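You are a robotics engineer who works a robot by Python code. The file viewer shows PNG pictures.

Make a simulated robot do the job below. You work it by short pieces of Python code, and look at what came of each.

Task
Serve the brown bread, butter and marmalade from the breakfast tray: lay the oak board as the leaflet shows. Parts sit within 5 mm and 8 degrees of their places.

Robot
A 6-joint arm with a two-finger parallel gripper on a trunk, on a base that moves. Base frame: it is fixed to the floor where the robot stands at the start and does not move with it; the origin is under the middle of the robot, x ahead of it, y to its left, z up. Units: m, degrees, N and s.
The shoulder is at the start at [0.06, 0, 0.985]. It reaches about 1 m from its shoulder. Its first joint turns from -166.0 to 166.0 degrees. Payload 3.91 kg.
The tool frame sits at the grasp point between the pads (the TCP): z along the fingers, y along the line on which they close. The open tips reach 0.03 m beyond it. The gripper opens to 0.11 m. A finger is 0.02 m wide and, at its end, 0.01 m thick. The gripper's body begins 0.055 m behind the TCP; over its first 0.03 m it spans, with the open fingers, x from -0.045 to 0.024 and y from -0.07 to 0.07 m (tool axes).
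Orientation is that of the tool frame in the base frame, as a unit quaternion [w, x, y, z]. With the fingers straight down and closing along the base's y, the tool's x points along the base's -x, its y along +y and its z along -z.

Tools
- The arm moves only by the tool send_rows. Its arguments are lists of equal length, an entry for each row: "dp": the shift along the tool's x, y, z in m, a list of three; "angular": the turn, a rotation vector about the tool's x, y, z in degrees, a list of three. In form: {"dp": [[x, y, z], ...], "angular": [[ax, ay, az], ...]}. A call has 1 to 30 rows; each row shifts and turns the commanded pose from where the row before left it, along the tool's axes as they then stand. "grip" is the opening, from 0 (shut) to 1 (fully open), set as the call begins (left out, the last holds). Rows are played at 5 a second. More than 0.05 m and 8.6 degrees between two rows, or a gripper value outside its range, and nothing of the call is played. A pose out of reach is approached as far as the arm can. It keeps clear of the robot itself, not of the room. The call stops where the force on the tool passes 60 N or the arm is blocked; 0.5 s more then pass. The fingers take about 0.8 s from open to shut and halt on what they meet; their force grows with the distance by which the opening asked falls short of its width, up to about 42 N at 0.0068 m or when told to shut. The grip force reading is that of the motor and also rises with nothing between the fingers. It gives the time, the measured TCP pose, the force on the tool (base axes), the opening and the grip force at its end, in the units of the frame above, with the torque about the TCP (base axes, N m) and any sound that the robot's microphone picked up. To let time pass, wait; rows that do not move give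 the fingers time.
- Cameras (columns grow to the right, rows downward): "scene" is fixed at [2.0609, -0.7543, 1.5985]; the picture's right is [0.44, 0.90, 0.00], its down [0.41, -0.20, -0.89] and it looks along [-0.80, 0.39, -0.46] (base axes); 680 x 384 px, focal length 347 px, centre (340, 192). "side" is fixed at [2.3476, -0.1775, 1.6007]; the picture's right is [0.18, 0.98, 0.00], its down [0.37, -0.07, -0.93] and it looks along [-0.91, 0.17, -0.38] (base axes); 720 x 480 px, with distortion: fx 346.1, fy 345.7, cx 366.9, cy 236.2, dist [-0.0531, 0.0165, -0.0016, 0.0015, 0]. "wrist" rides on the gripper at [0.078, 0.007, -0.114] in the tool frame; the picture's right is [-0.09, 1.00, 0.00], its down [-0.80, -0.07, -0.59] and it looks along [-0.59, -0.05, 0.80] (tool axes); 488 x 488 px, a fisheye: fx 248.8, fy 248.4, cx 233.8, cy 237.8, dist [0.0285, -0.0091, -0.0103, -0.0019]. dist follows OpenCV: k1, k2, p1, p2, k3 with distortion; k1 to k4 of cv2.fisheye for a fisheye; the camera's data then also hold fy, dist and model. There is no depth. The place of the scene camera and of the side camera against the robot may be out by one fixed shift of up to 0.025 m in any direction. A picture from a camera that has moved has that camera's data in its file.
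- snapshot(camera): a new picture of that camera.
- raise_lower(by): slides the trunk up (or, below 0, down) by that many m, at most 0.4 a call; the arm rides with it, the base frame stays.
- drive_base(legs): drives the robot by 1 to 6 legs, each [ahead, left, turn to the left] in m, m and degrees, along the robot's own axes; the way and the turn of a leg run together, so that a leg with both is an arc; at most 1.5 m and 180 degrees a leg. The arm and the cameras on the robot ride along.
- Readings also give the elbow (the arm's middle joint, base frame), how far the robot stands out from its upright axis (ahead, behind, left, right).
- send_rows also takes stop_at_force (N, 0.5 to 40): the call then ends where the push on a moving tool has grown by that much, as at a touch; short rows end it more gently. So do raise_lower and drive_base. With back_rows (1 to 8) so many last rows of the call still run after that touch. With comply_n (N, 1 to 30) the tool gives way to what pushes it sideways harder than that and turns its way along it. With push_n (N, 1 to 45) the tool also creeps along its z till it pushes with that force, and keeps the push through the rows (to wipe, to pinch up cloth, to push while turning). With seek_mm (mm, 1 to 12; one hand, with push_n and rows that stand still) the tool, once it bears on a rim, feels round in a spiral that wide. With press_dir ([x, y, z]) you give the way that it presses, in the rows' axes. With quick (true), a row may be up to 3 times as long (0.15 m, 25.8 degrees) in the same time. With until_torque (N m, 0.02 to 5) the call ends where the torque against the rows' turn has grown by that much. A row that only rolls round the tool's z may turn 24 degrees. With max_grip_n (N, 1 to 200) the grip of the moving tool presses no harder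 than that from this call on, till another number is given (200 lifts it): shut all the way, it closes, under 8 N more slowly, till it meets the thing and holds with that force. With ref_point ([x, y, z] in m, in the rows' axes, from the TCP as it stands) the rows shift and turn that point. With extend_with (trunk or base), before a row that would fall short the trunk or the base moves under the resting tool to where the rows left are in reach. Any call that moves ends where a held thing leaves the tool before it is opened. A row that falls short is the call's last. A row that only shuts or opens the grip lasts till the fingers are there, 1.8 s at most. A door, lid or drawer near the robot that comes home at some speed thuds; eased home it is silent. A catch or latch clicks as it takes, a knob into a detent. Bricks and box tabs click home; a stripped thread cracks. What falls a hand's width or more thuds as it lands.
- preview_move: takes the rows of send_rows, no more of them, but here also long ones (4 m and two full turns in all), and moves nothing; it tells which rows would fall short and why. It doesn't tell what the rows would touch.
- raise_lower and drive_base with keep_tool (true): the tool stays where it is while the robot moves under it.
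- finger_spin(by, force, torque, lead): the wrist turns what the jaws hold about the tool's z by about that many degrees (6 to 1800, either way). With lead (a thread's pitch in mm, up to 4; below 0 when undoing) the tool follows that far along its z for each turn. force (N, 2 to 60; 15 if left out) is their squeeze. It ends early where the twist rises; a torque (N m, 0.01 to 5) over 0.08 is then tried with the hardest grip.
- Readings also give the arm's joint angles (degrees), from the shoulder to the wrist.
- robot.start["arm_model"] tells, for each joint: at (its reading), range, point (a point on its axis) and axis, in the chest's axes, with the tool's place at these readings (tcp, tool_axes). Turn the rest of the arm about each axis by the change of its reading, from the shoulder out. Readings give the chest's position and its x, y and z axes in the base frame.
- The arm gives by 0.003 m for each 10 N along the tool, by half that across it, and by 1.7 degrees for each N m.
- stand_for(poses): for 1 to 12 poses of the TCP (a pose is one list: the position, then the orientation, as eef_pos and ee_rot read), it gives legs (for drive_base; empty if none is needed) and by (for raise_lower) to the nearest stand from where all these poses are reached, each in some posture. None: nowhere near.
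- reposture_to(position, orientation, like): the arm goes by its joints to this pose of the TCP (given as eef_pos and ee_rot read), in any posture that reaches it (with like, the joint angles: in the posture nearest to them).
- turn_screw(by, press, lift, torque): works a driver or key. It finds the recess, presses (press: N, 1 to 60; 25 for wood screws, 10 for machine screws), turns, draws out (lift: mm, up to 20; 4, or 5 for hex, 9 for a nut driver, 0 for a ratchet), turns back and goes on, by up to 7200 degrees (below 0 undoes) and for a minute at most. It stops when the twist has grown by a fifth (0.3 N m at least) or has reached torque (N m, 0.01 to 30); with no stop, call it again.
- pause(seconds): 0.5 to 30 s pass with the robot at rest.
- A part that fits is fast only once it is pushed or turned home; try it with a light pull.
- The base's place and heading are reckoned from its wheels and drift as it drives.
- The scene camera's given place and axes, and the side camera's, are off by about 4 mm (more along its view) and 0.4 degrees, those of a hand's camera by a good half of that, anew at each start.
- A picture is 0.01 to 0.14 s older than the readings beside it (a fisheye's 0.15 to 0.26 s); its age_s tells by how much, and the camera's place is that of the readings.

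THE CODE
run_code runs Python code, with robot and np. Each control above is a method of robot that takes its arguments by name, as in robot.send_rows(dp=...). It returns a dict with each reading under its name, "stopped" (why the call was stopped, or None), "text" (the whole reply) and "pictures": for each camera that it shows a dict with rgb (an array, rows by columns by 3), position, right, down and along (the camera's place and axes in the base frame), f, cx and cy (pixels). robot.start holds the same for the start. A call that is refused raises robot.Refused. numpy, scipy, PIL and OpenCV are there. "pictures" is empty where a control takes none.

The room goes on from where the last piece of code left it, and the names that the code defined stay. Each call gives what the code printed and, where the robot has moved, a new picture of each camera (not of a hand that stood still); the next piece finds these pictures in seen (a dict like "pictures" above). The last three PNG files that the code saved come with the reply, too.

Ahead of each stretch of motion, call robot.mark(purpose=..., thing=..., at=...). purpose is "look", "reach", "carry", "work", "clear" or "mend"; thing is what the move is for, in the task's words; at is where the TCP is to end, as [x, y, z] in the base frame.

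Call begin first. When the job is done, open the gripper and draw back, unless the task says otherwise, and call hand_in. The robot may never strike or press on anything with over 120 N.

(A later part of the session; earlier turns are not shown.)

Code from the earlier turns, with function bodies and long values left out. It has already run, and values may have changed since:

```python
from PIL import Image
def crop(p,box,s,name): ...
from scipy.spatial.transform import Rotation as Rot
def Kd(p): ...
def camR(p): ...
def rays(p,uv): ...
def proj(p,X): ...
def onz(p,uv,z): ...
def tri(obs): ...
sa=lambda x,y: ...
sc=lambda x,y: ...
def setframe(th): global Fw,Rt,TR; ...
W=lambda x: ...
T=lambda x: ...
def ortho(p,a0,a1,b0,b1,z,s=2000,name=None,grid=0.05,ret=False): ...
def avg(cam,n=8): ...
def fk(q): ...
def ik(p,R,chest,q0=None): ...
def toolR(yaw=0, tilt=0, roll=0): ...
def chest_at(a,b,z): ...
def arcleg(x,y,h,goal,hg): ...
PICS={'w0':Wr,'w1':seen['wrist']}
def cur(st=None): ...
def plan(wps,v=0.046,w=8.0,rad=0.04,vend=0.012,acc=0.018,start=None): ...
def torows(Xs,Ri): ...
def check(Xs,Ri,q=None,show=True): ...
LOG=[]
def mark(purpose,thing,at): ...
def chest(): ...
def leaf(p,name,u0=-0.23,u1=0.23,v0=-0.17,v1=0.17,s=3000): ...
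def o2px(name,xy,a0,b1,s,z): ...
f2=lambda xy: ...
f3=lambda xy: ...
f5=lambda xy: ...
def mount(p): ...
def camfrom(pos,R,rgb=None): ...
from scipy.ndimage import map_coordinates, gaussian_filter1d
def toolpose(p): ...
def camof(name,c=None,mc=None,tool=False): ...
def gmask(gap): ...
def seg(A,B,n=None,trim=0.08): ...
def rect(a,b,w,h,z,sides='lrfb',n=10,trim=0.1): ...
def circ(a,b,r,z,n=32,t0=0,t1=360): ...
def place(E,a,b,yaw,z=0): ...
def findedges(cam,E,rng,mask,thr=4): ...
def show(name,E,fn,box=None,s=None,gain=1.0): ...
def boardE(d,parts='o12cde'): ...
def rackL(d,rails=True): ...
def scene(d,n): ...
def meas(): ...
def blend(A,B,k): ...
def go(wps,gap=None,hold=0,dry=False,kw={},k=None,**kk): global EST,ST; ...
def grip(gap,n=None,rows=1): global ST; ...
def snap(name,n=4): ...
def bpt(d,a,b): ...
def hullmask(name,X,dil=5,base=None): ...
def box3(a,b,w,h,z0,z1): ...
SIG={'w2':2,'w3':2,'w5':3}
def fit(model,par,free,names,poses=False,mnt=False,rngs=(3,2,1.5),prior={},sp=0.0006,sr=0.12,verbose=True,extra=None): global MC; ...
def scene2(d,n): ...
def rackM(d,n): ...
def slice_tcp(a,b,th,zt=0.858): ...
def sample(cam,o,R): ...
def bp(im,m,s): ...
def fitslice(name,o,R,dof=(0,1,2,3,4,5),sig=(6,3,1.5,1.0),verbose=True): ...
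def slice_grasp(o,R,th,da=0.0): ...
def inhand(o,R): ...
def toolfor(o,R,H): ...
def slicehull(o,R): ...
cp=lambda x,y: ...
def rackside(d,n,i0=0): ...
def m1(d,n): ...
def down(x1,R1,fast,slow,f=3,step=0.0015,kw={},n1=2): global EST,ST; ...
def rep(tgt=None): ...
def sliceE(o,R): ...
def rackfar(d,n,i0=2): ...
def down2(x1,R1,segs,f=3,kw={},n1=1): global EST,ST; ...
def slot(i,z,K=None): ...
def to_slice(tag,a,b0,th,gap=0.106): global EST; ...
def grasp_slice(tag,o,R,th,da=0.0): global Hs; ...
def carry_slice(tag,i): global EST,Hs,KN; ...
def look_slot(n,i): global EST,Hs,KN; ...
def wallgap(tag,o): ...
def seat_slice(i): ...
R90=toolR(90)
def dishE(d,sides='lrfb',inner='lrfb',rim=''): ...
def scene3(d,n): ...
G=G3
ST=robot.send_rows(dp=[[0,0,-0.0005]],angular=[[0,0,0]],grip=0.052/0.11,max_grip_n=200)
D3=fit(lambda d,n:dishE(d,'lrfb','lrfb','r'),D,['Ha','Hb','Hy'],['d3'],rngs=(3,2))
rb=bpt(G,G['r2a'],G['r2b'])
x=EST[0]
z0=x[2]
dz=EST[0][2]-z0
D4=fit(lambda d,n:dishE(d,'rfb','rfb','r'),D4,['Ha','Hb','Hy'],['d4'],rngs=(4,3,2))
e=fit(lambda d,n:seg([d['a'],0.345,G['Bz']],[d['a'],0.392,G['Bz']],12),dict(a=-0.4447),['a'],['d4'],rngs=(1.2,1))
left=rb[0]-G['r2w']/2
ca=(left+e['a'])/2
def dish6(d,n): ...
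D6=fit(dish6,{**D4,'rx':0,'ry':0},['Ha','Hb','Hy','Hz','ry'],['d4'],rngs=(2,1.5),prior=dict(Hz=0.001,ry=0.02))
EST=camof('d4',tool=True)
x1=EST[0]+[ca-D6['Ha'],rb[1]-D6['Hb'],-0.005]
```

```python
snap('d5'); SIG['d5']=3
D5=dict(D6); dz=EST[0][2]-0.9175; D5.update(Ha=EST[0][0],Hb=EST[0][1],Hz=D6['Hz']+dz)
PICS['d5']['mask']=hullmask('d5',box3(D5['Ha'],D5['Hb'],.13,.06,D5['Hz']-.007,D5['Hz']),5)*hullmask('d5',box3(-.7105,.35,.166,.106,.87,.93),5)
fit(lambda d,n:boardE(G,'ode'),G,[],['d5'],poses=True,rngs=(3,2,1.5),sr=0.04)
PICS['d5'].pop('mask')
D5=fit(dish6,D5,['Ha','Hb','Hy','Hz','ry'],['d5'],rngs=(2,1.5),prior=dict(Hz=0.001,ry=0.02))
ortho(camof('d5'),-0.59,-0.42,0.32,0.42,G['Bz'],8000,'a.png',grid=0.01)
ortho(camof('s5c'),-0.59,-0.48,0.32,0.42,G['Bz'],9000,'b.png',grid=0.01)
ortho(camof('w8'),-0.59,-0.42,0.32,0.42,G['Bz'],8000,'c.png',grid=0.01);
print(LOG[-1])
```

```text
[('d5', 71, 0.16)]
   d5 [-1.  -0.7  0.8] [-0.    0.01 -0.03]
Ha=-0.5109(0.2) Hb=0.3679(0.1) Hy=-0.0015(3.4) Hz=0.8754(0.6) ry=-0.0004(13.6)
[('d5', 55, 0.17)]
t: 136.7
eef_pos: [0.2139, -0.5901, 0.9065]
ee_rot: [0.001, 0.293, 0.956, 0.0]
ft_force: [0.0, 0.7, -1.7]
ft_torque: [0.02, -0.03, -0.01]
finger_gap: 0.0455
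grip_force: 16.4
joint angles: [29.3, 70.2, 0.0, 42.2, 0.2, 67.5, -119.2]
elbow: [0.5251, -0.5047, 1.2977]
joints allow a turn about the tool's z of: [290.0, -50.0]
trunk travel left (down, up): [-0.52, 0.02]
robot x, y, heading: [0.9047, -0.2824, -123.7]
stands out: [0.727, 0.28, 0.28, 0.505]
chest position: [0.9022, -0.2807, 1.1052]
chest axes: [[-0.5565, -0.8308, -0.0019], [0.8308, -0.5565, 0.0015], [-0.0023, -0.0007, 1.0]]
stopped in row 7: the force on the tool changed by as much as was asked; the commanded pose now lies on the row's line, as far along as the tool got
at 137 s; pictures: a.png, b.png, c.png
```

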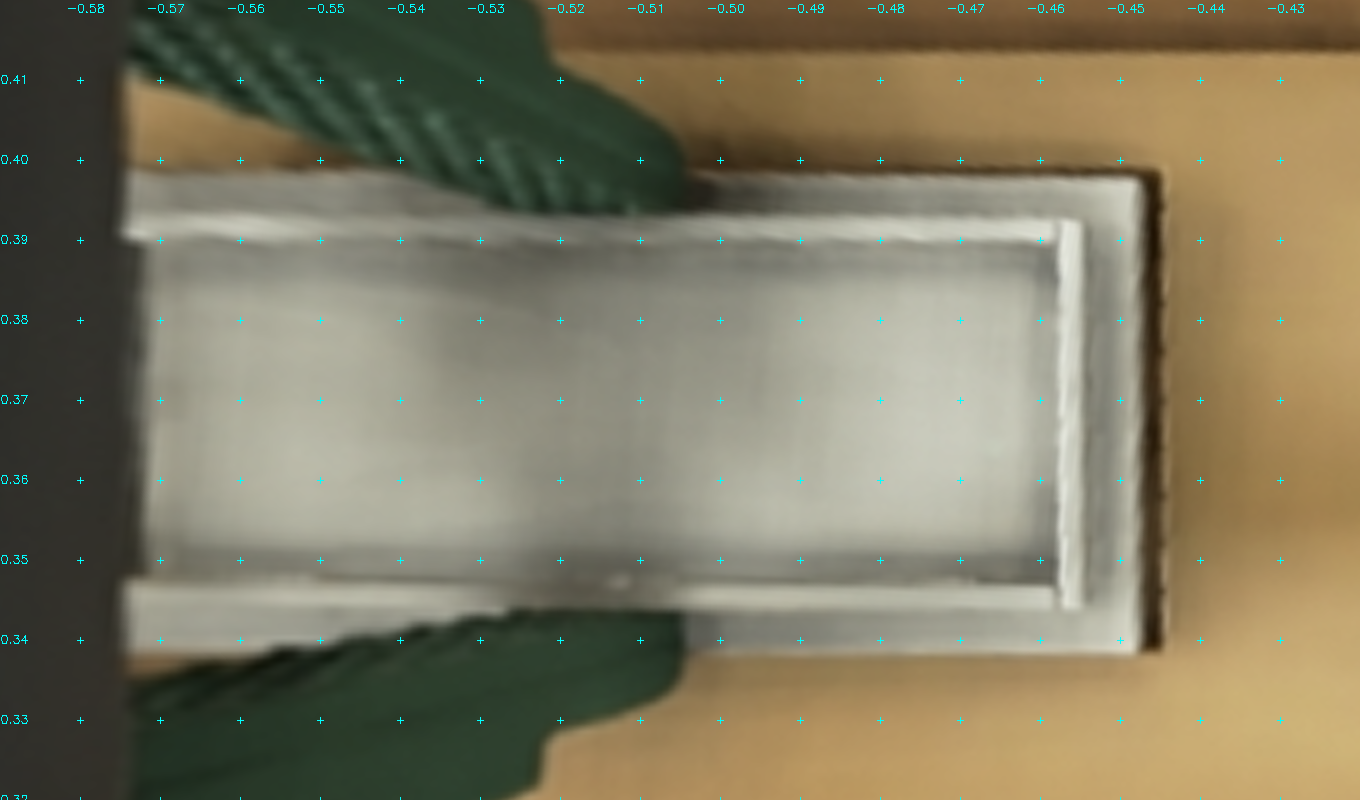

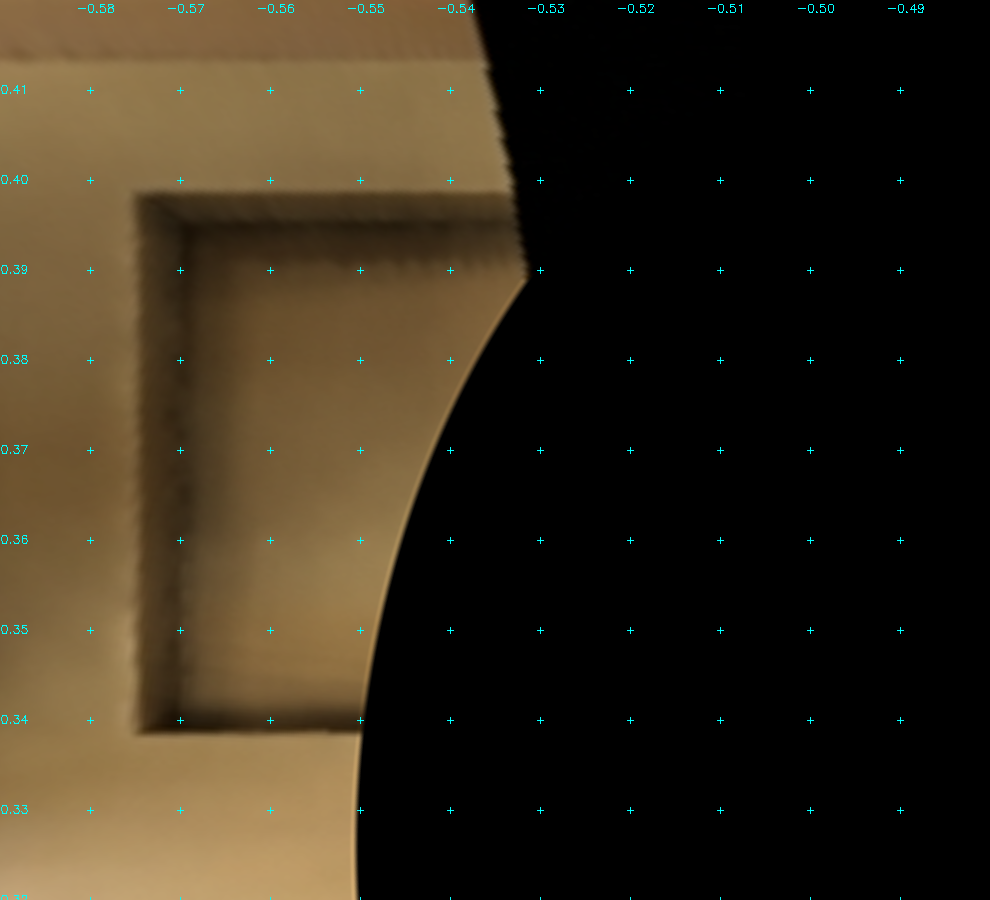

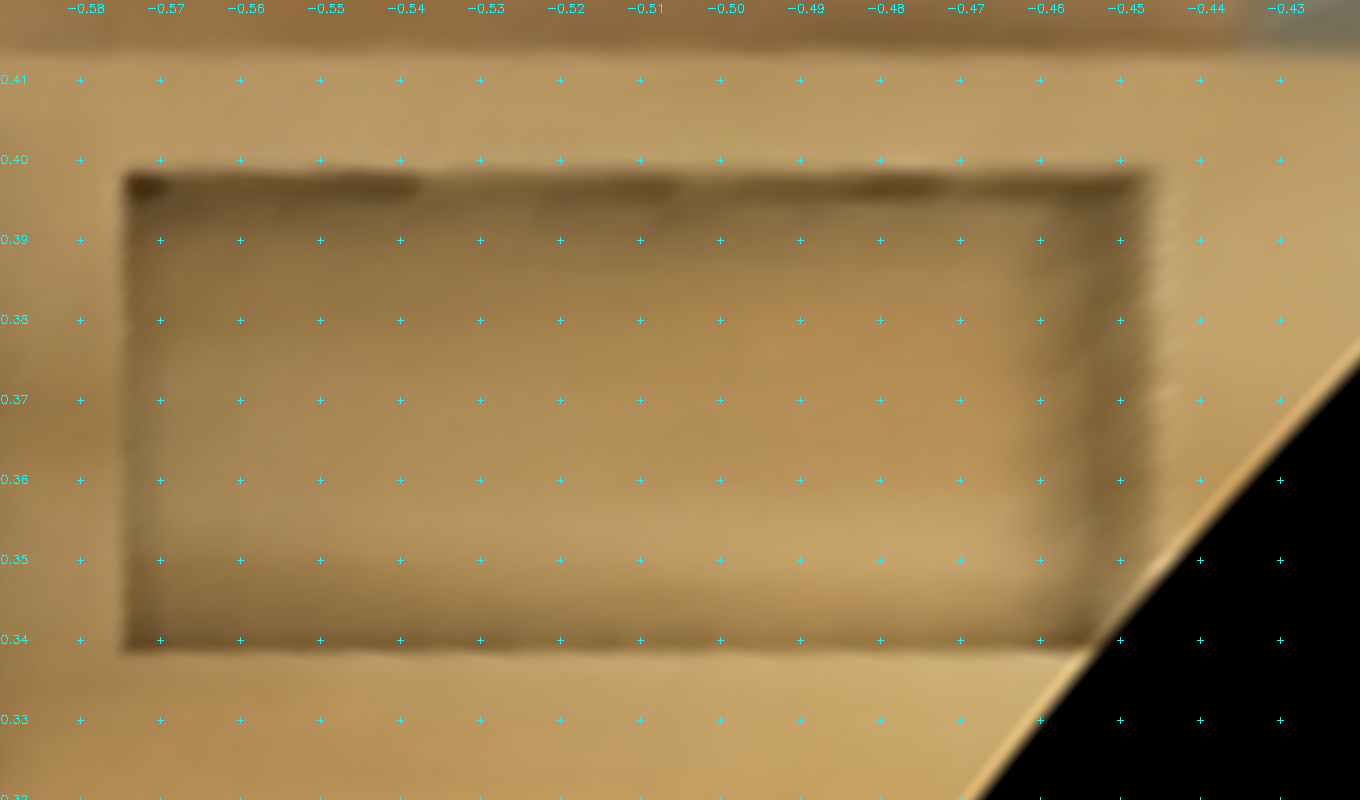

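```python
EST=camof('d5',tool=True); z1=EST[0][2]
x1=EST[0]+[0.0010,0.0011,0.0012]
mark('mend','butter dish',x1-[0,0,0.007])
down2(x1,Rot.from_euler('z',0.0015).as_matrix()@EST[1],[(0.011,0.0015)],f=3.5,n1=2)
print('sank',z1-EST[0][2])
```

```text
t 138.9 meas [-0.5078  0.3701  0.9024] err mm [1.9 1.1 5.5] deg [-0.11  0.11  0.06] F [ 0.1 -0.  -1.5] M [-0.01  0.    0.01] gap 0.0455 gf 16.1 stopped stopped in row 8: the force on the tool changed by as much as was asked; th
EST [-0.5097  0.3691  0.9027]
sank 0.004010641580322605
at 139 s; pictures: scene, wrist, side
```

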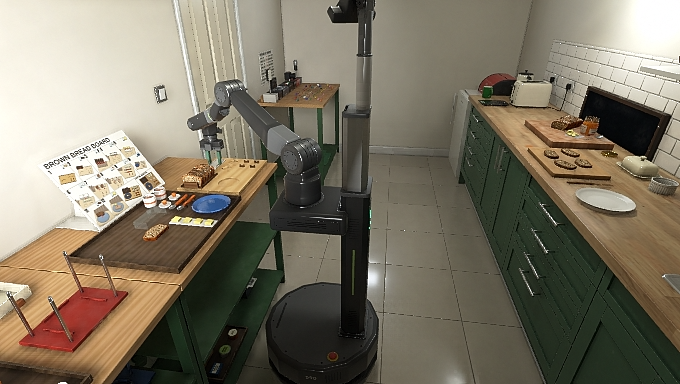

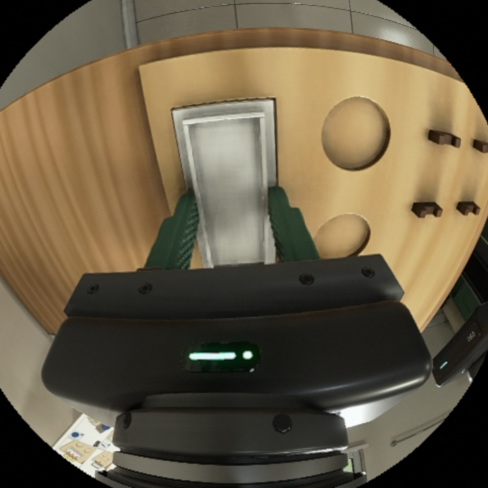

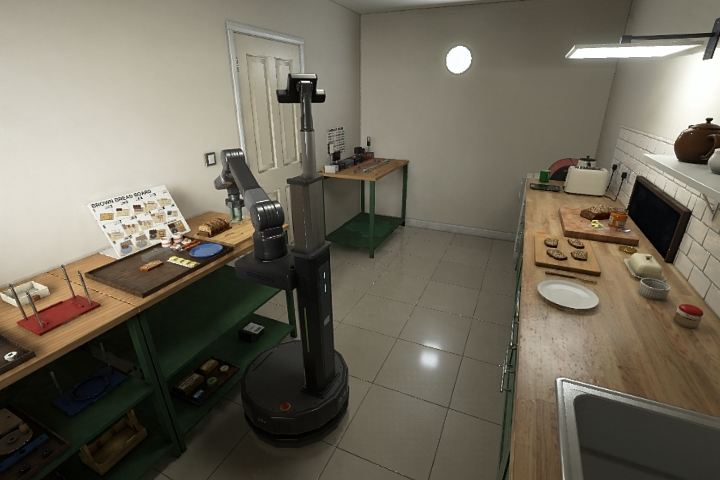

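```python
im=leaf(PICS['w4'],'a.png',0.095,0.205,-0.14,-0.055,12000).astype(float)
from scipy import ndimage as ndi
def ed(prof,lo,hi):
    g=np.abs(gaussian_filter1d(prof,5,order=1)); return lo+g[lo:hi].argmax()
gr=im.mean(2)
def ext(y0,y1,lo,hi): return ed(gr[y0:y1].mean(0),lo,hi)
def eyt(x0,x1,lo,hi): return ed(gr[:,x0:x1].mean(1),lo,hi)
print('board x',ext(450,900,110,170),ext(150,900,1190,1260),'y',eyt(660,760,90,150),eyt(640,760,915,975))
yel=ndi.gaussian_filter(np.minimum(im[...,0],im[...,1])-im[...,2],2)
lab,n=ndi.label((yel>58)&(im[...,1]>165))
for i in range(1,n+1):
    if (lab==i).sum()>800: print('yellow',np.array(ndi.center_of_mass(lab==i))[::-1].round(1),(lab==i).sum())
blue=(im[...,2]-im[...,0]>5); lab,n=ndi.label(ndi.binary_fill_holes(blue)); i=np.bincount(lab.ravel())[1:].argmax()+1; print('plate',np.array(ndi.center_of_mass(lab==i))[::-1],np.sqrt((lab==i).sum()/np.pi))
inner=(lab==i)&~blue; l2,n=ndi.label(inner); j=np.bincount(l2.ravel())[1:].argmax()+1; ys,xs=np.nonzero(l2==j); print('slice',xs.min(),xs.max(),ys.min(),ys.max(),xs.mean(),ys.mean())
ims=[]
for n_,box in [('s1b',(0,170,150,360)),('s2a',(0,110,170,280)),('s1d',(300,150,430,230)),('s3c',(300,160,410,220))]:
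    show(n_,np.array([[0,0,0,1,0,0.]]),'t.png',box=box,s=500/(box[3]-box[1]) if n_ in('s1b','s2a') else 5); ims.append(Image.open('t.png').copy())
c=Image.new('RGB',(1250,920)); c.paste(ims[0],(0,0)); c.paste(ims[1],(450,0)); c.paste(ims[2],(0,510)); c.paste(ims[3],(670,510)); c.save('b.png')
ortho(camof('s2a'),-1.09,-0.84,0.09,0.30,0.870,4800,'c.png',grid=0.01);
```

```text
board x 136 1227 y 115 948
yellow [861.1 244.2] 1505
yellow [1061.1  244.6] 1399
yellow [403.8 699.1] 2898
plate [404.5205 697.9552] 204.4554861163826
slice 270 539 612 777 405.4626305568677 698.1767438198709
at 139 s; pictures: t.png, b.png, c.png
```

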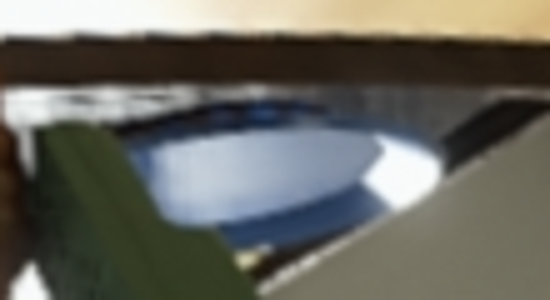

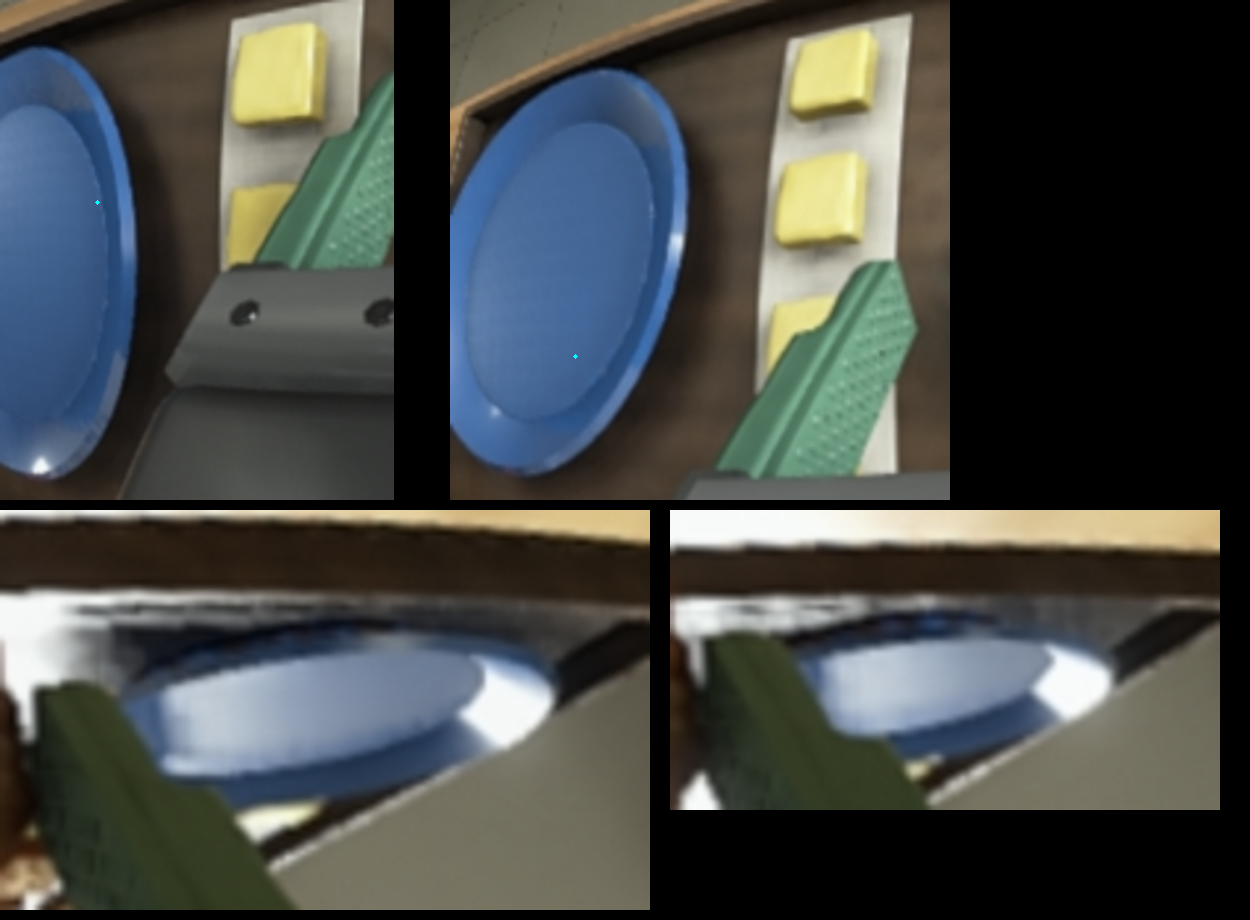

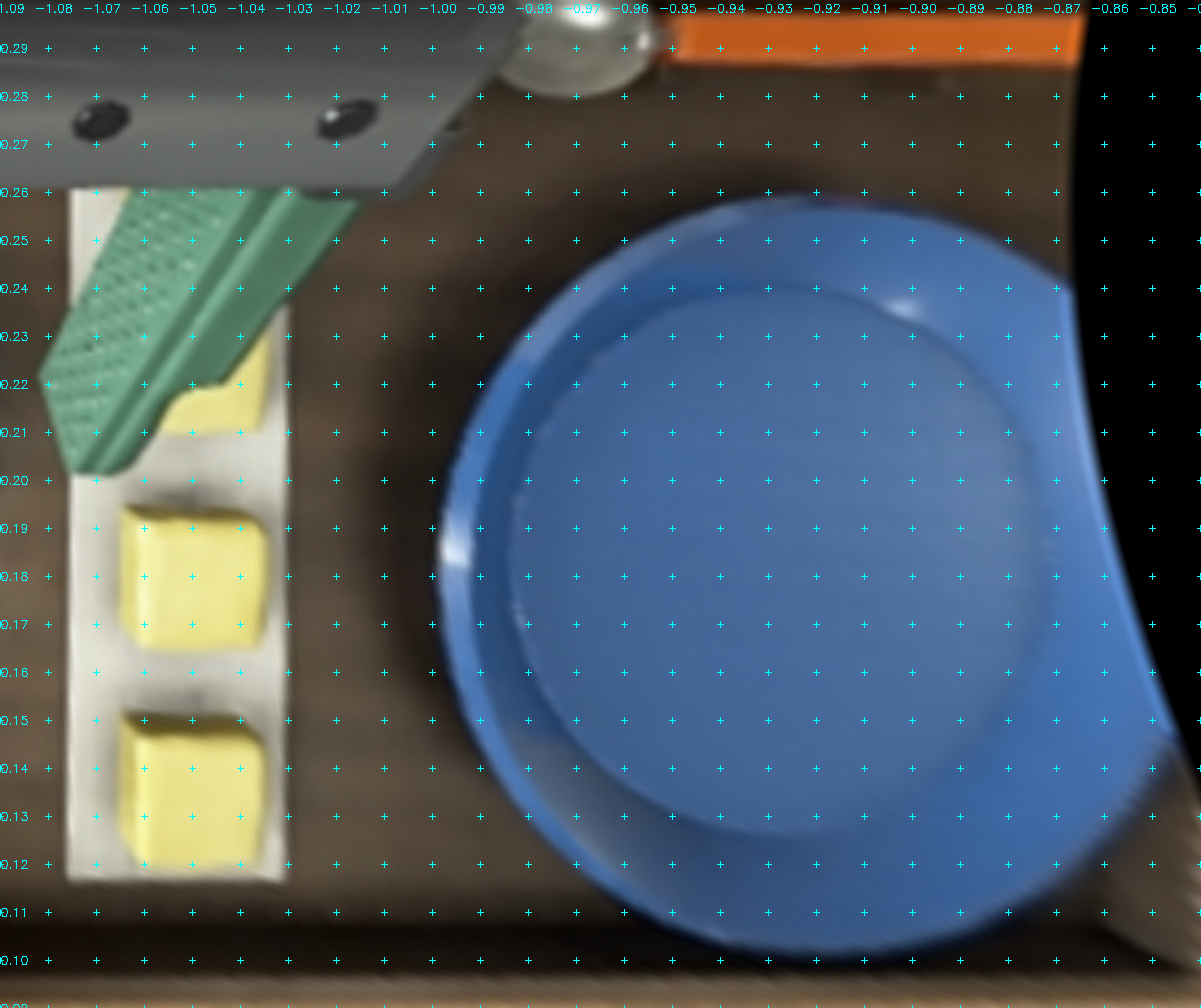

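```python
mark('clear','butter dish',EST[0]+[0,0,0.05])
grip(0.053,n=200,rows=2)
snap('d6'); SIG['d6']=3
PICS['d6']['mask']=hullmask('d6',box3(-0.5098,0.3687,.131,.061,.865,.877),3)*hullmask('d6',box3(-.7105,.35,.166,.106,.87,.93),5)
fit(lambda d,n:boardE(G,'ode'),G,[],['d6'],poses=True,rngs=(3,2,1.5),sr=0.04)
PICS['d6'].pop('mask')
DB=fit(dish6,{**D5,'Ha':-0.5098,'Hb':0.3688,'Hz':0.8712},['Ha','Hb','Hy','Hz'],['d6'],rngs=(2,1.5),prior=dict(Hz=0.002))
DB['Iz']=DB['Hz']+G['Iz']-G['Hz']
def travel(tg,R,gap=None,zc=None,up=0.03,hold=3,first=None,kw={},mid=[]):
    """rise, cross at height zc, come down to tg"""
    x=EST[0]; tg=np.array(tg,float); d=tg-x; d[2]=0; L=np.linalg.norm(d); u=d/L
    wp=[([x[0],x[1],x[2]+up],EST[1],0.012),(np.r_[(x+u*0.03)[:2],zc],None,0.04)]+mid+[(np.r_[(tg-u*0.035)[:2],zc],R,0.045),(tg,R)]
    return go(wp,gap=gap,hold=hold,kw=kw)
PATS=[np.array([G['Sa']+0.0037*-(i-1.5)*0.046*-1,G['Sb']+(i-1.5)*0.046]) for i in range(4)]
EST=camof('d6',tool=True); x=EST[0]
go([(x+[0,0,0.022],EST[1])],vend=0.04)
tg=np.r_[PATS[0],0.922]
mark('reach','butter pat',[tg[0],tg[1],0.894])
x=EST[0]
go([(x+[-0.025,-0.035,0.06],R90,0.04),(tg+[0.06,0.02,0.055],R90,0.05),(tg,R90)],gap=0.036,hold=3)
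snap('b1a')
ortho(camof('b1a'),-1.10,-0.90,0.085,0.25,0.870,6000,'a.png',grid=0.01);
```

```text
t 139.8 meas [-0.5077  0.37    0.9022] err mm [ 2.1  0.9 -0.5] deg [-0.2   0.11  0.06] F [-0.1  0.5  0. ] M [ 0.03 -0.04 -0.05] gap 0.0526 gf 0.0 stopped 
   > mean force: [-0.22, -0.09, 0.28]

[('d6', 68, 0.17)]
   d6 [0.3 0.  0.2] [-0.03  0.01 -0.04]
Ha=-0.5100(0.1) Hb=0.3691(0.1) Hy=-0.0009(2.9) Hz=0.8707(0.6)
[('d6', 63, 0.17)]
t 140.7 meas [-0.5082  0.3694  0.925 ] err mm [1.3 0.3 0.1] deg [-0.03  0.11  0.11] F [ 0.4 -0.4  0.8] M [-0.01 -0.01 -0.02] gap 0.0526 gf 0.1 stopped 
t 145.4 meas [-1.0454  0.1303  0.9208] err mm [ 2.3 -0.8 -1.2] deg [-0.02 -0.26  0.07] F [ 0.3 -0.3  0.3] M [ 0.   -0.04  0.02] gap 0.0354 gf 0.2 stopped 
   > mean force: [0.14, -0.29, 0.16]
at 145 s; pictures: scene, wrist, side, a.png
```

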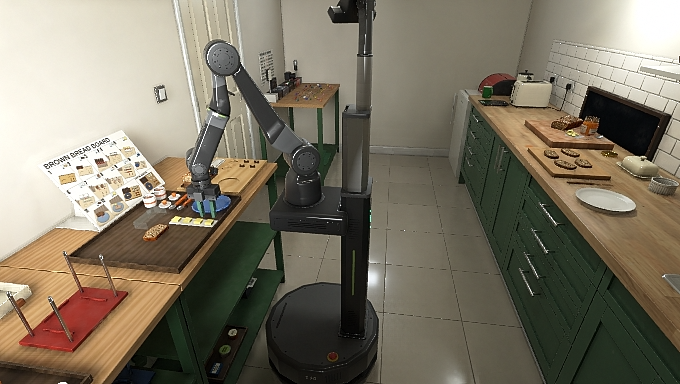

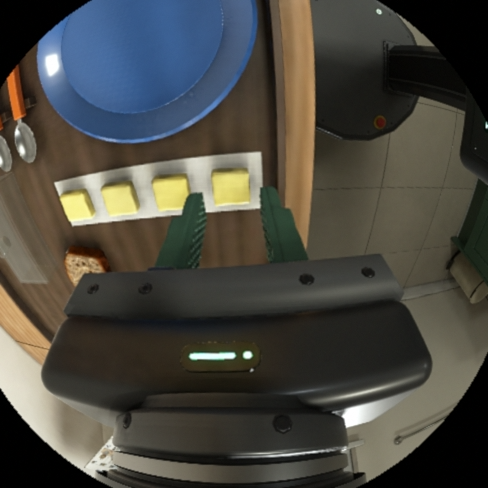

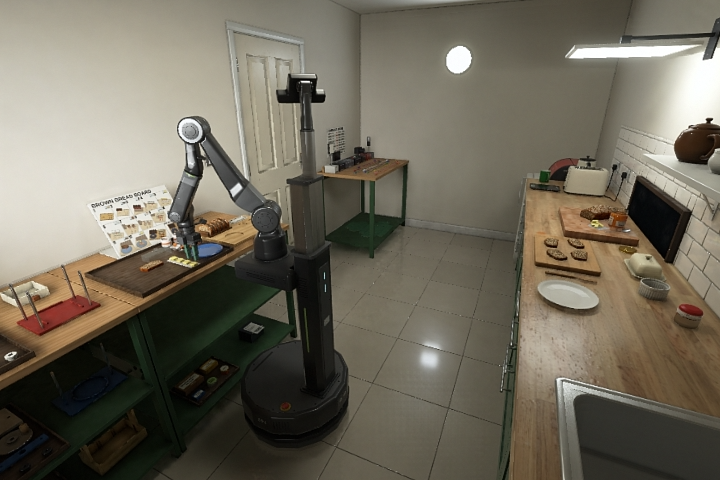

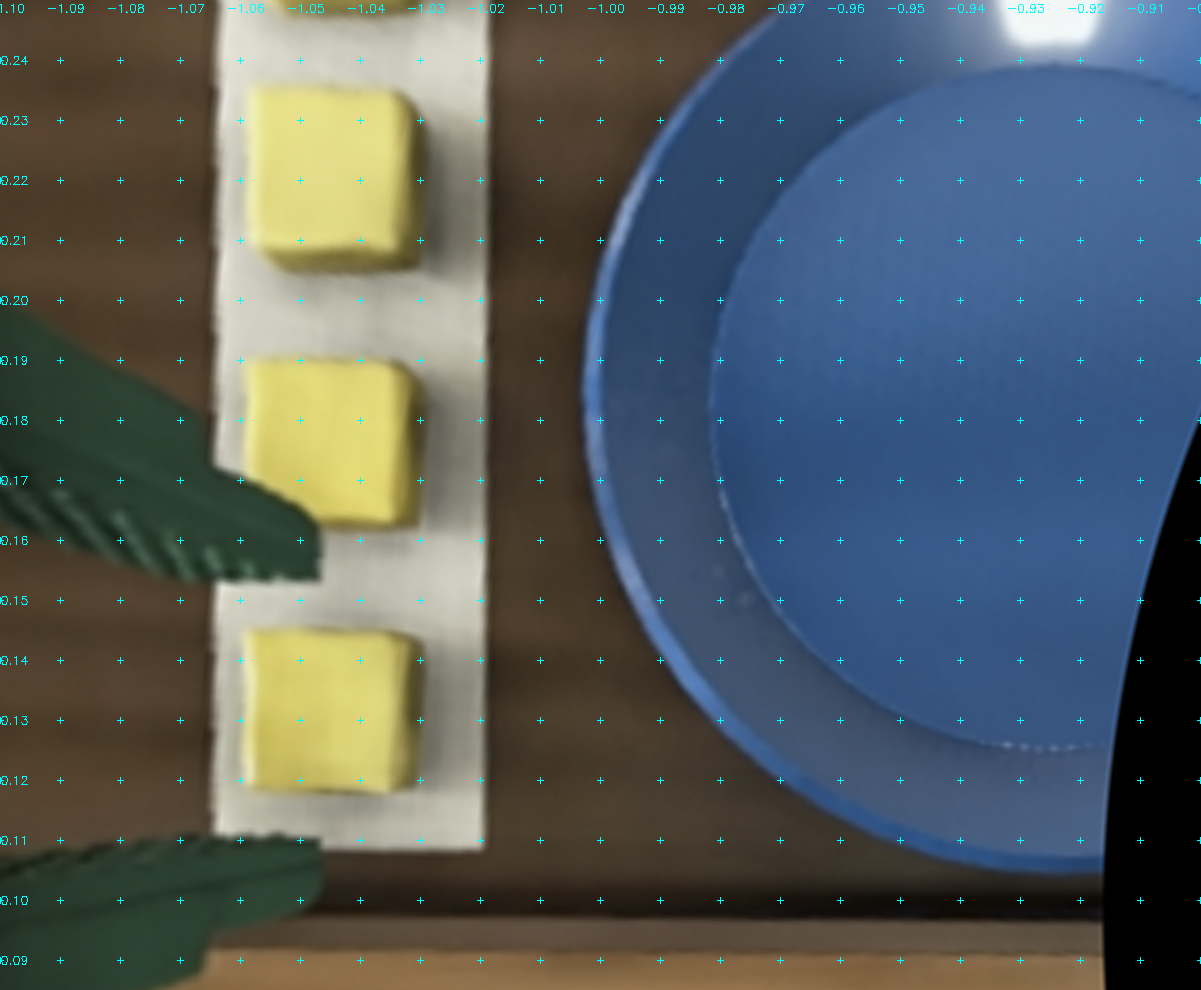

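```python
def stripE(d=G): return place(rect(0,0,G['Sw'],G['Sh'],0,n=14),G['Sa'],G['Sb'],G['Ty'],G['Sz'])
SIG['b1a']=3
fit(lambda d,n:stripE(),G,[],['b1a'],poses=True,rngs=(3,2,1.5),sr=0.04)
def patE(a,b,yaw,w,z0,z1,cam):
    c=T(cam['position']); E=[]
    for s,out in(('l',c[0]<a-w/2),('r',c[0]>a+w/2),('f',c[1]<b-w/2),('b',c[1]>b+w/2)):
        E.append(rect(0,0,w,w,z0+0.0008 if out else z1-0.0008,s,n=7,trim=.22))
    return place(np.vstack(E),a,b,yaw)
U=dict(w=0.0265,z1=0.8695); 
for i in range(4): U.update({'a%d'%i:PATS[i][0],'b%d'%i:PATS[i][1]})
CAMS={n:camof(n) for n in ['b1a','s2a','d1','d2']}
U=fit(lambda d,n:np.vstack([patE(d['a%d'%i],d['b%d'%i],0,d['w'],G['Sz'],d['z1'],CAMS[n]) for i in ([0,1,2,3] if n in('b1a','s2a') else [3])]),U,list(U),['b1a','s2a','d1'],rngs=(2.5,1.5))
show('b1a',np.vstack([patE(U['a%d'%i],U['b%d'%i],0,U['w'],G['Sz'],U['z1'],CAMS['b1a']) for i in range(4)]),'a.png')
```

```text
[('b1a', 46, 0.1)]
   b1a [-0.5  0.3  1. ] [0.02 0.   0.05]
w=0.0266(0.2) z1=0.8699(0.3) a0=-1.0476(0.2) b0=0.1316(0.2) a1=-1.0472(0.2) b1=0.1774(0.2) a2=-1.0474(0.2) b2=0.2236(0.2) a3=-1.0469(0.2) b3=0.2698(0.2)
[('b1a', 107, 0.3), ('s2a', 60, 0.52), ('d1', 24, 0.2)]
at 145 s; pictures: a.png
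```

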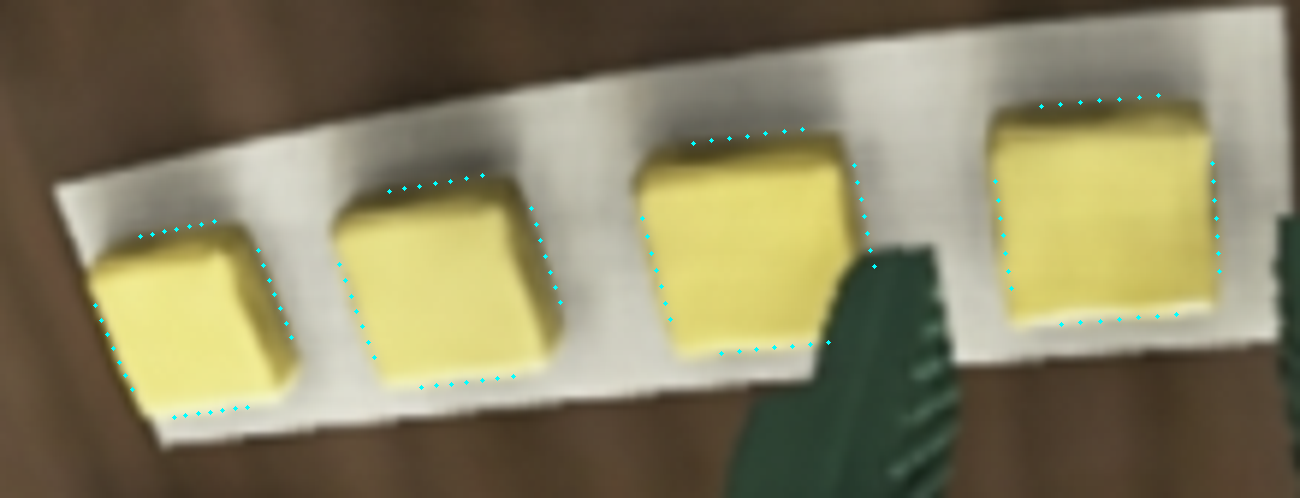

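```python
def grasp_pat(n,i,zt=0.005):
    global EST,PH
    EST=camof(n,tool=True)
    P_=fit(lambda d,m:patE(d['a'],d['b'],d['y'],U['w'],G['Sz'],U['z1'],camof(m)),dict(a=U['a%d'%i],b=U['b%d'%i],y=0.),['a','b','y'],[n],rngs=(3,2),prior=dict(y=0.01))
    tg=np.array([P_['a'],P_['b'],G['Sz']+zt+0.03]); Rg=toolR(90+np.degrees(G['Ty']))
    go([(tg+[0,0,0.016],Rg,0.005),(tg,Rg)],kw=dict(stop_at_force=3),k=0.15)
    if ST['stopped']: return False
    grip(0,n=6)
    PH=np.array([P_['a'],P_['b'],G['Sz']])-EST[0]; print('pat bottom from TCP',PH)
    return 0.022<ST['finger_gap']<0.029
def pose_on_board(n,parts='ode',masks=[],extraE=None,rngs=(4,2,1.5)):
    global EST
    SIG[n]=3; m=hullmask(n,box3(-.7105,.35,.166,.106,.87,.93),5)
    for X in masks: m=hullmask(n,X,3,m)
    PICS[n]['mask']=m
    fit(lambda d,n:np.vstack([boardE(G,parts)]+([extraE] if extraE is not None else [])),G,[],[n],poses=True,rngs=rngs,sr=0.04)
    PICS[n].pop('mask'); EST=camof(n,tool=True)
def carry_pat(n,k):
    global TP
    TP=np.array([DB['Ha']+k*0.0356,DB['Hb'],DB['Hz']])-PH
    mark('carry','butter pat',TP)
    travel(TP+[0,0,0.014],R90,zc=0.985,up=0.02)
    snap(n); c=EST[0]+PH
    pose_on_board(n,masks=[box3(c[0],c[1],.03,.03,c[2],c[2]+.011)],extraE=dishE(DB,'r','r','r'))
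    c=EST[0]+PH; E=patE(c[0],c[1],0,U['w'],c[2],c[2]+.011,camof(n))
    show(n,np.vstack([E,dishE(DB,'lrfb','lrfb','r'),boardE(G,'ode')]),'a.png',box=(110,20,420,280))
if grasp_pat('b1a',0): carry_pat('b1c',1)
```

```text
a=-1.0477(0.2) b=0.1315(0.2) y=-0.0020(9.5)
[('b1a', 28, 0.3)]
t 146.9 meas [-1.0463  0.1312  0.8913] err mm [ 1.4 -0.4 -2.5] deg [-0.01 -0.23  0.28] F [ 0.2 -0.6 -0.2] M [-0.    0.04  0.02] gap 0.0354 gf 0.1 stopped 
t 148.5 meas [-1.046   0.1309  0.892 ] err mm [ 1.5 -0.5 -1.5] deg [-0.34  0.19  0.22] F [ 0.1  0.1 -0.5] M [0.   0.01 0.  ] gap 0.0273 gf 4.8 stopped 
   > mean force: [0.21, -0.12, 0.16]
pat bottom from TCP [-0.0002  0.0001 -0.0346]
t 153.8 meas [-0.4731  0.3667  0.9186] err mm [ 1.  -2.4 -0.7] deg [0.01 0.04 0.02] F [-0.4 -0.7 -0.3] M [0.01 0.01 0.02] gap 0.0273 gf 5.0 stopped 
   > mean force: [-0.07, 0.0, -0.26]

[('b1c', 103, 0.19)]
   b1c [-1.3  0.2 -1.3] [ 0.04  0.04 -0.06]
at 154 s; pictures: scene, wrist, side, a.png
```

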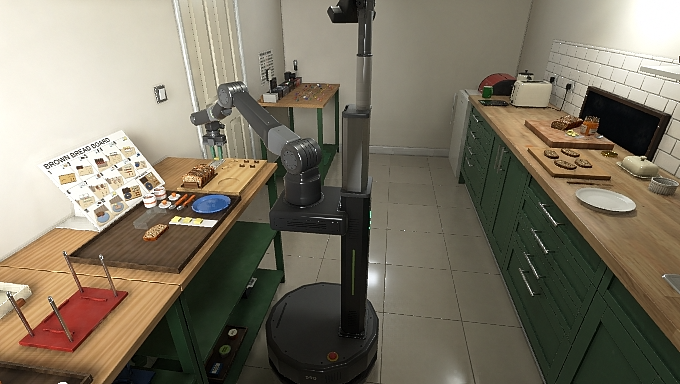

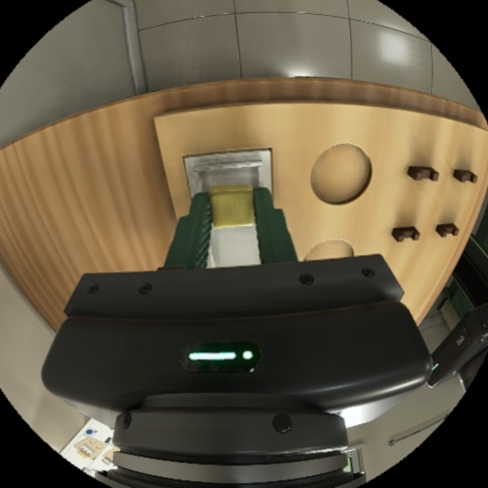

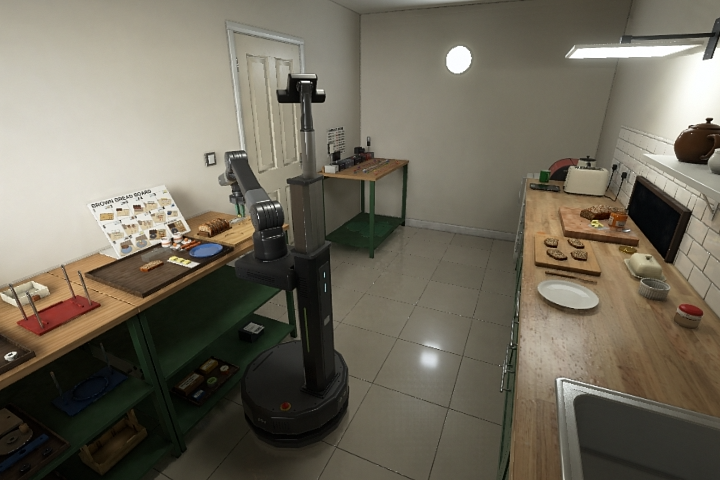

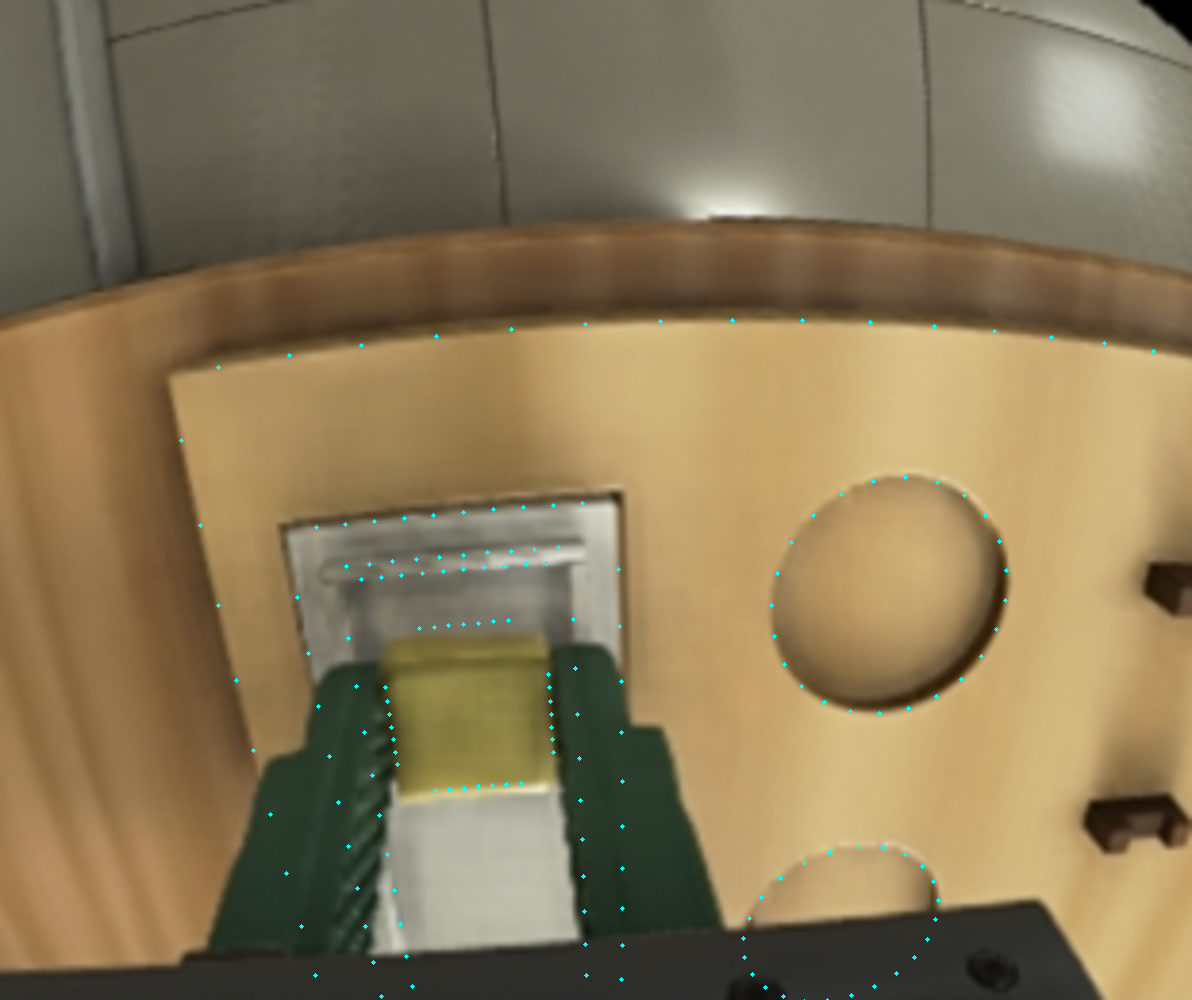

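```python
def set_pat(n,k):
    c=EST[0]+PH
    P_=fit(lambda d,m:patE(d['a'],c[1],0,U['w'],d['z'],d['z']+.0105,camof(m))[:14],dict(a=c[0],z=c[2]),['a','z'],[n],rngs=(5,3,2),prior=dict(z=0.0008))
    x1=np.array([DB['Ha']+k*0.0356-(P_['a']-EST[0][0]),DB['Hb'],EST[0][2]-0.004])
    ztouch=DB['Iz']+0.03
    down2(x1,R90,[(max(0.001,x1[2]-ztouch-0.003),0.004),(0.007,0.0015)],f=2,n1=2)
    print('tips above dish floor',EST[0][2]-0.03-DB['Hz'])
    mark('clear','butter pat',EST[0]+[0,0,0.04]); grip(0.036,n=200)
def to_pat(n,i):
    global EST
    tg=np.r_[PATS[i],0.922]; mark('reach','butter pat',[tg[0],tg[1],0.894])
    travel(tg,R90,zc=0.985,up=0.025)
    snap(n); SIG[n]=3
    fit(lambda d,n:stripE(),G,[],[n],poses=True,rngs=(3,2,1.5),sr=0.04)
    show(n,np.vstack([stripE(),patE(U['a%d'%i],U['b%d'%i],0,U['w'],G['Sz'],U['z1'],camof(n))]),'a.png')
set_pat('b1c',1)
to_pat('b2a',1)
```

```text
a=-0.4761(0.6) z=0.8826(0.8)
[('b1c', 13, 0.4)]
t 155.7 meas [-0.471   0.3699  0.9066] err mm [2.  0.8 5.3] deg [-0.01 -0.    0.02] F [-0.1  0.3  2.6] M [ 0.01  0.03 -0.01] gap 0.0273 gf 4.9 stopped stopped in row 7: the force on the tool changed by as much as was asked; th
EST [-0.473   0.3691  0.9056]
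tips above dish floor 0.004909048122781923
t 156.5 meas [-0.4708  0.3697  0.9067] err mm [2.2 0.6 1.1] deg [-0.02  0.03  0.02] F [0.1 0.4 1.5] M [0.03 0.01 0.01] gap 0.036 gf 0.0 stopped 
   > mean force: [-0.07, -0.49, 1.12]
t 161.4 meas [-1.0461  0.176   0.9238] err mm [ 1.4 -1.1  1.8] deg [-0.    0.    0.02] F [ 0.2 -0.7  0.4] M [-0.02 -0.    0.01] gap 0.036 gf 0.1 stopped 
   > mean force: [0.35, 0.02, -0.1]

[('b2a', 51, 0.05)]
   b2a [-0.3  0.6  2.8] [0.02 0.   0.02]
at 161 s; pictures: scene, wrist, side, a.png
```

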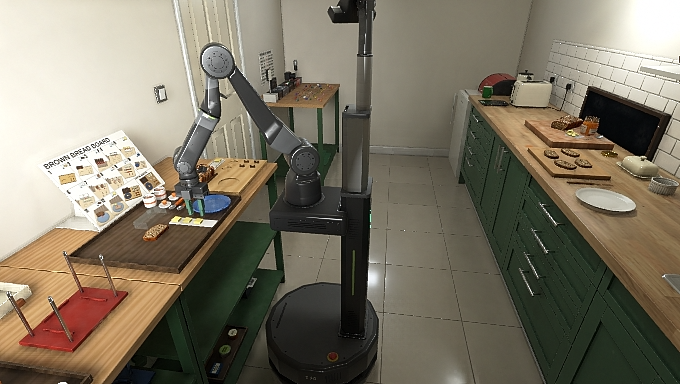

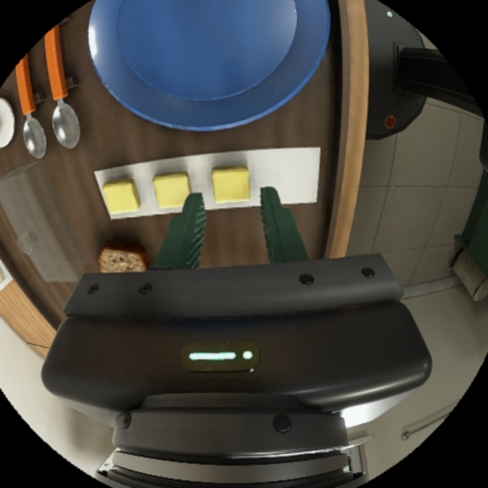

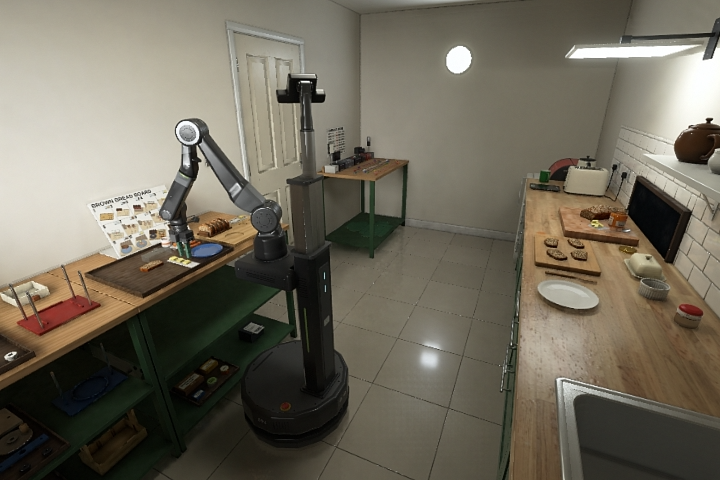

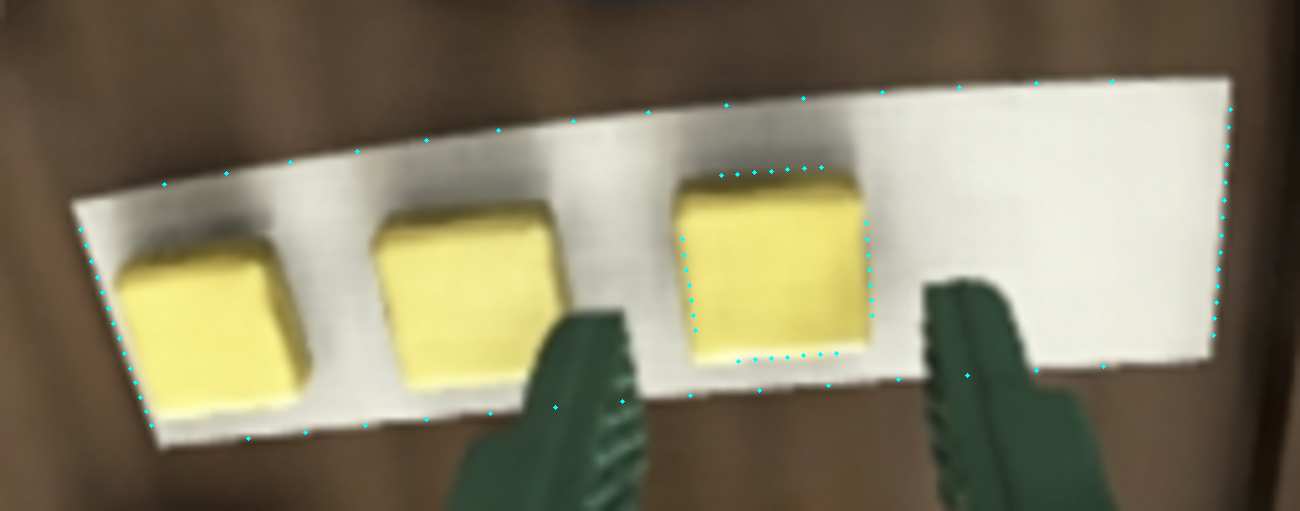

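```python
def grasp_pat(n,i,zt=0.005):
    global EST,PH
    xe,Re=camof(n,tool=True); EST=(np.r_[xe[:2],PICS[n]['tp'][0][2]],Re)
    P_=fit(lambda d,m:patE(d['a'],d['b'],d['y'],U['w'],G['Sz'],U['z1'],camof(m)),dict(a=U['a%d'%i],b=U['b%d'%i],y=0.),['a','b','y'],[n],rngs=(3,2),prior=dict(y=0.01))
    tg=np.array([P_['a'],P_['b'],G['Sz']+zt+0.03]); Rg=toolR(90+np.degrees(G['Ty']))
    go([(tg+[0,0,0.016],Rg,0.005),(tg,Rg)],kw=dict(stop_at_force=3),k=0.3)
    if ST['stopped']: return False
    grip(0,n=6)
    PH=np.array([P_['a'],P_['b'],G['Sz']])-EST[0]; print('pat bottom from TCP',PH)
    return 0.022<ST['finger_gap']<0.029
if grasp_pat('b2a',1): carry_pat('b2c',0)
```

```text
a=-1.0474(0.2) b=0.1775(0.2) y=-0.0016(9.4)
[('b2a', 28, 0.21)]
t 162.9 meas [-1.0465  0.1778  0.8942] err mm [0.9 0.3 0.4] deg [-0.04  0.01  0.21] F [-0.9  0.1 -0.1] M [ 0.    0.01 -0.02] gap 0.036 gf 0.0 stopped 
t 164.9 meas [-1.046   0.1783  0.894 ] err mm [1.2 0.7 0.1] deg [-0.32 -0.16  0.19] F [0.2 0.8 0. ] M [-0.01  0.01  0.02] gap 0.027 gf 4.7 stopped 
   > mean force: [0.08, 0.02, 0.05]
pat bottom from TCP [-0.0003 -0.0001 -0.0351]
t 169.6 meas [-0.5085  0.3687  0.9196] err mm [ 1.2 -0.5 -0.2] deg [-0.31 -0.08  0.  ] F [ 0.5  1.  -0.5] M [ 0.04 -0.03  0.01] gap 0.027 gf 5.5 stopped 
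   > mean force: [-0.09, -0.08, -0.07]

[('b2c', 117, 0.15)]
   b2c [ 0.6 -0.6  0.6] [ 0.    0.01 -0.  ]
at 170 s; pictures: scene, wrist, side, a.png
```

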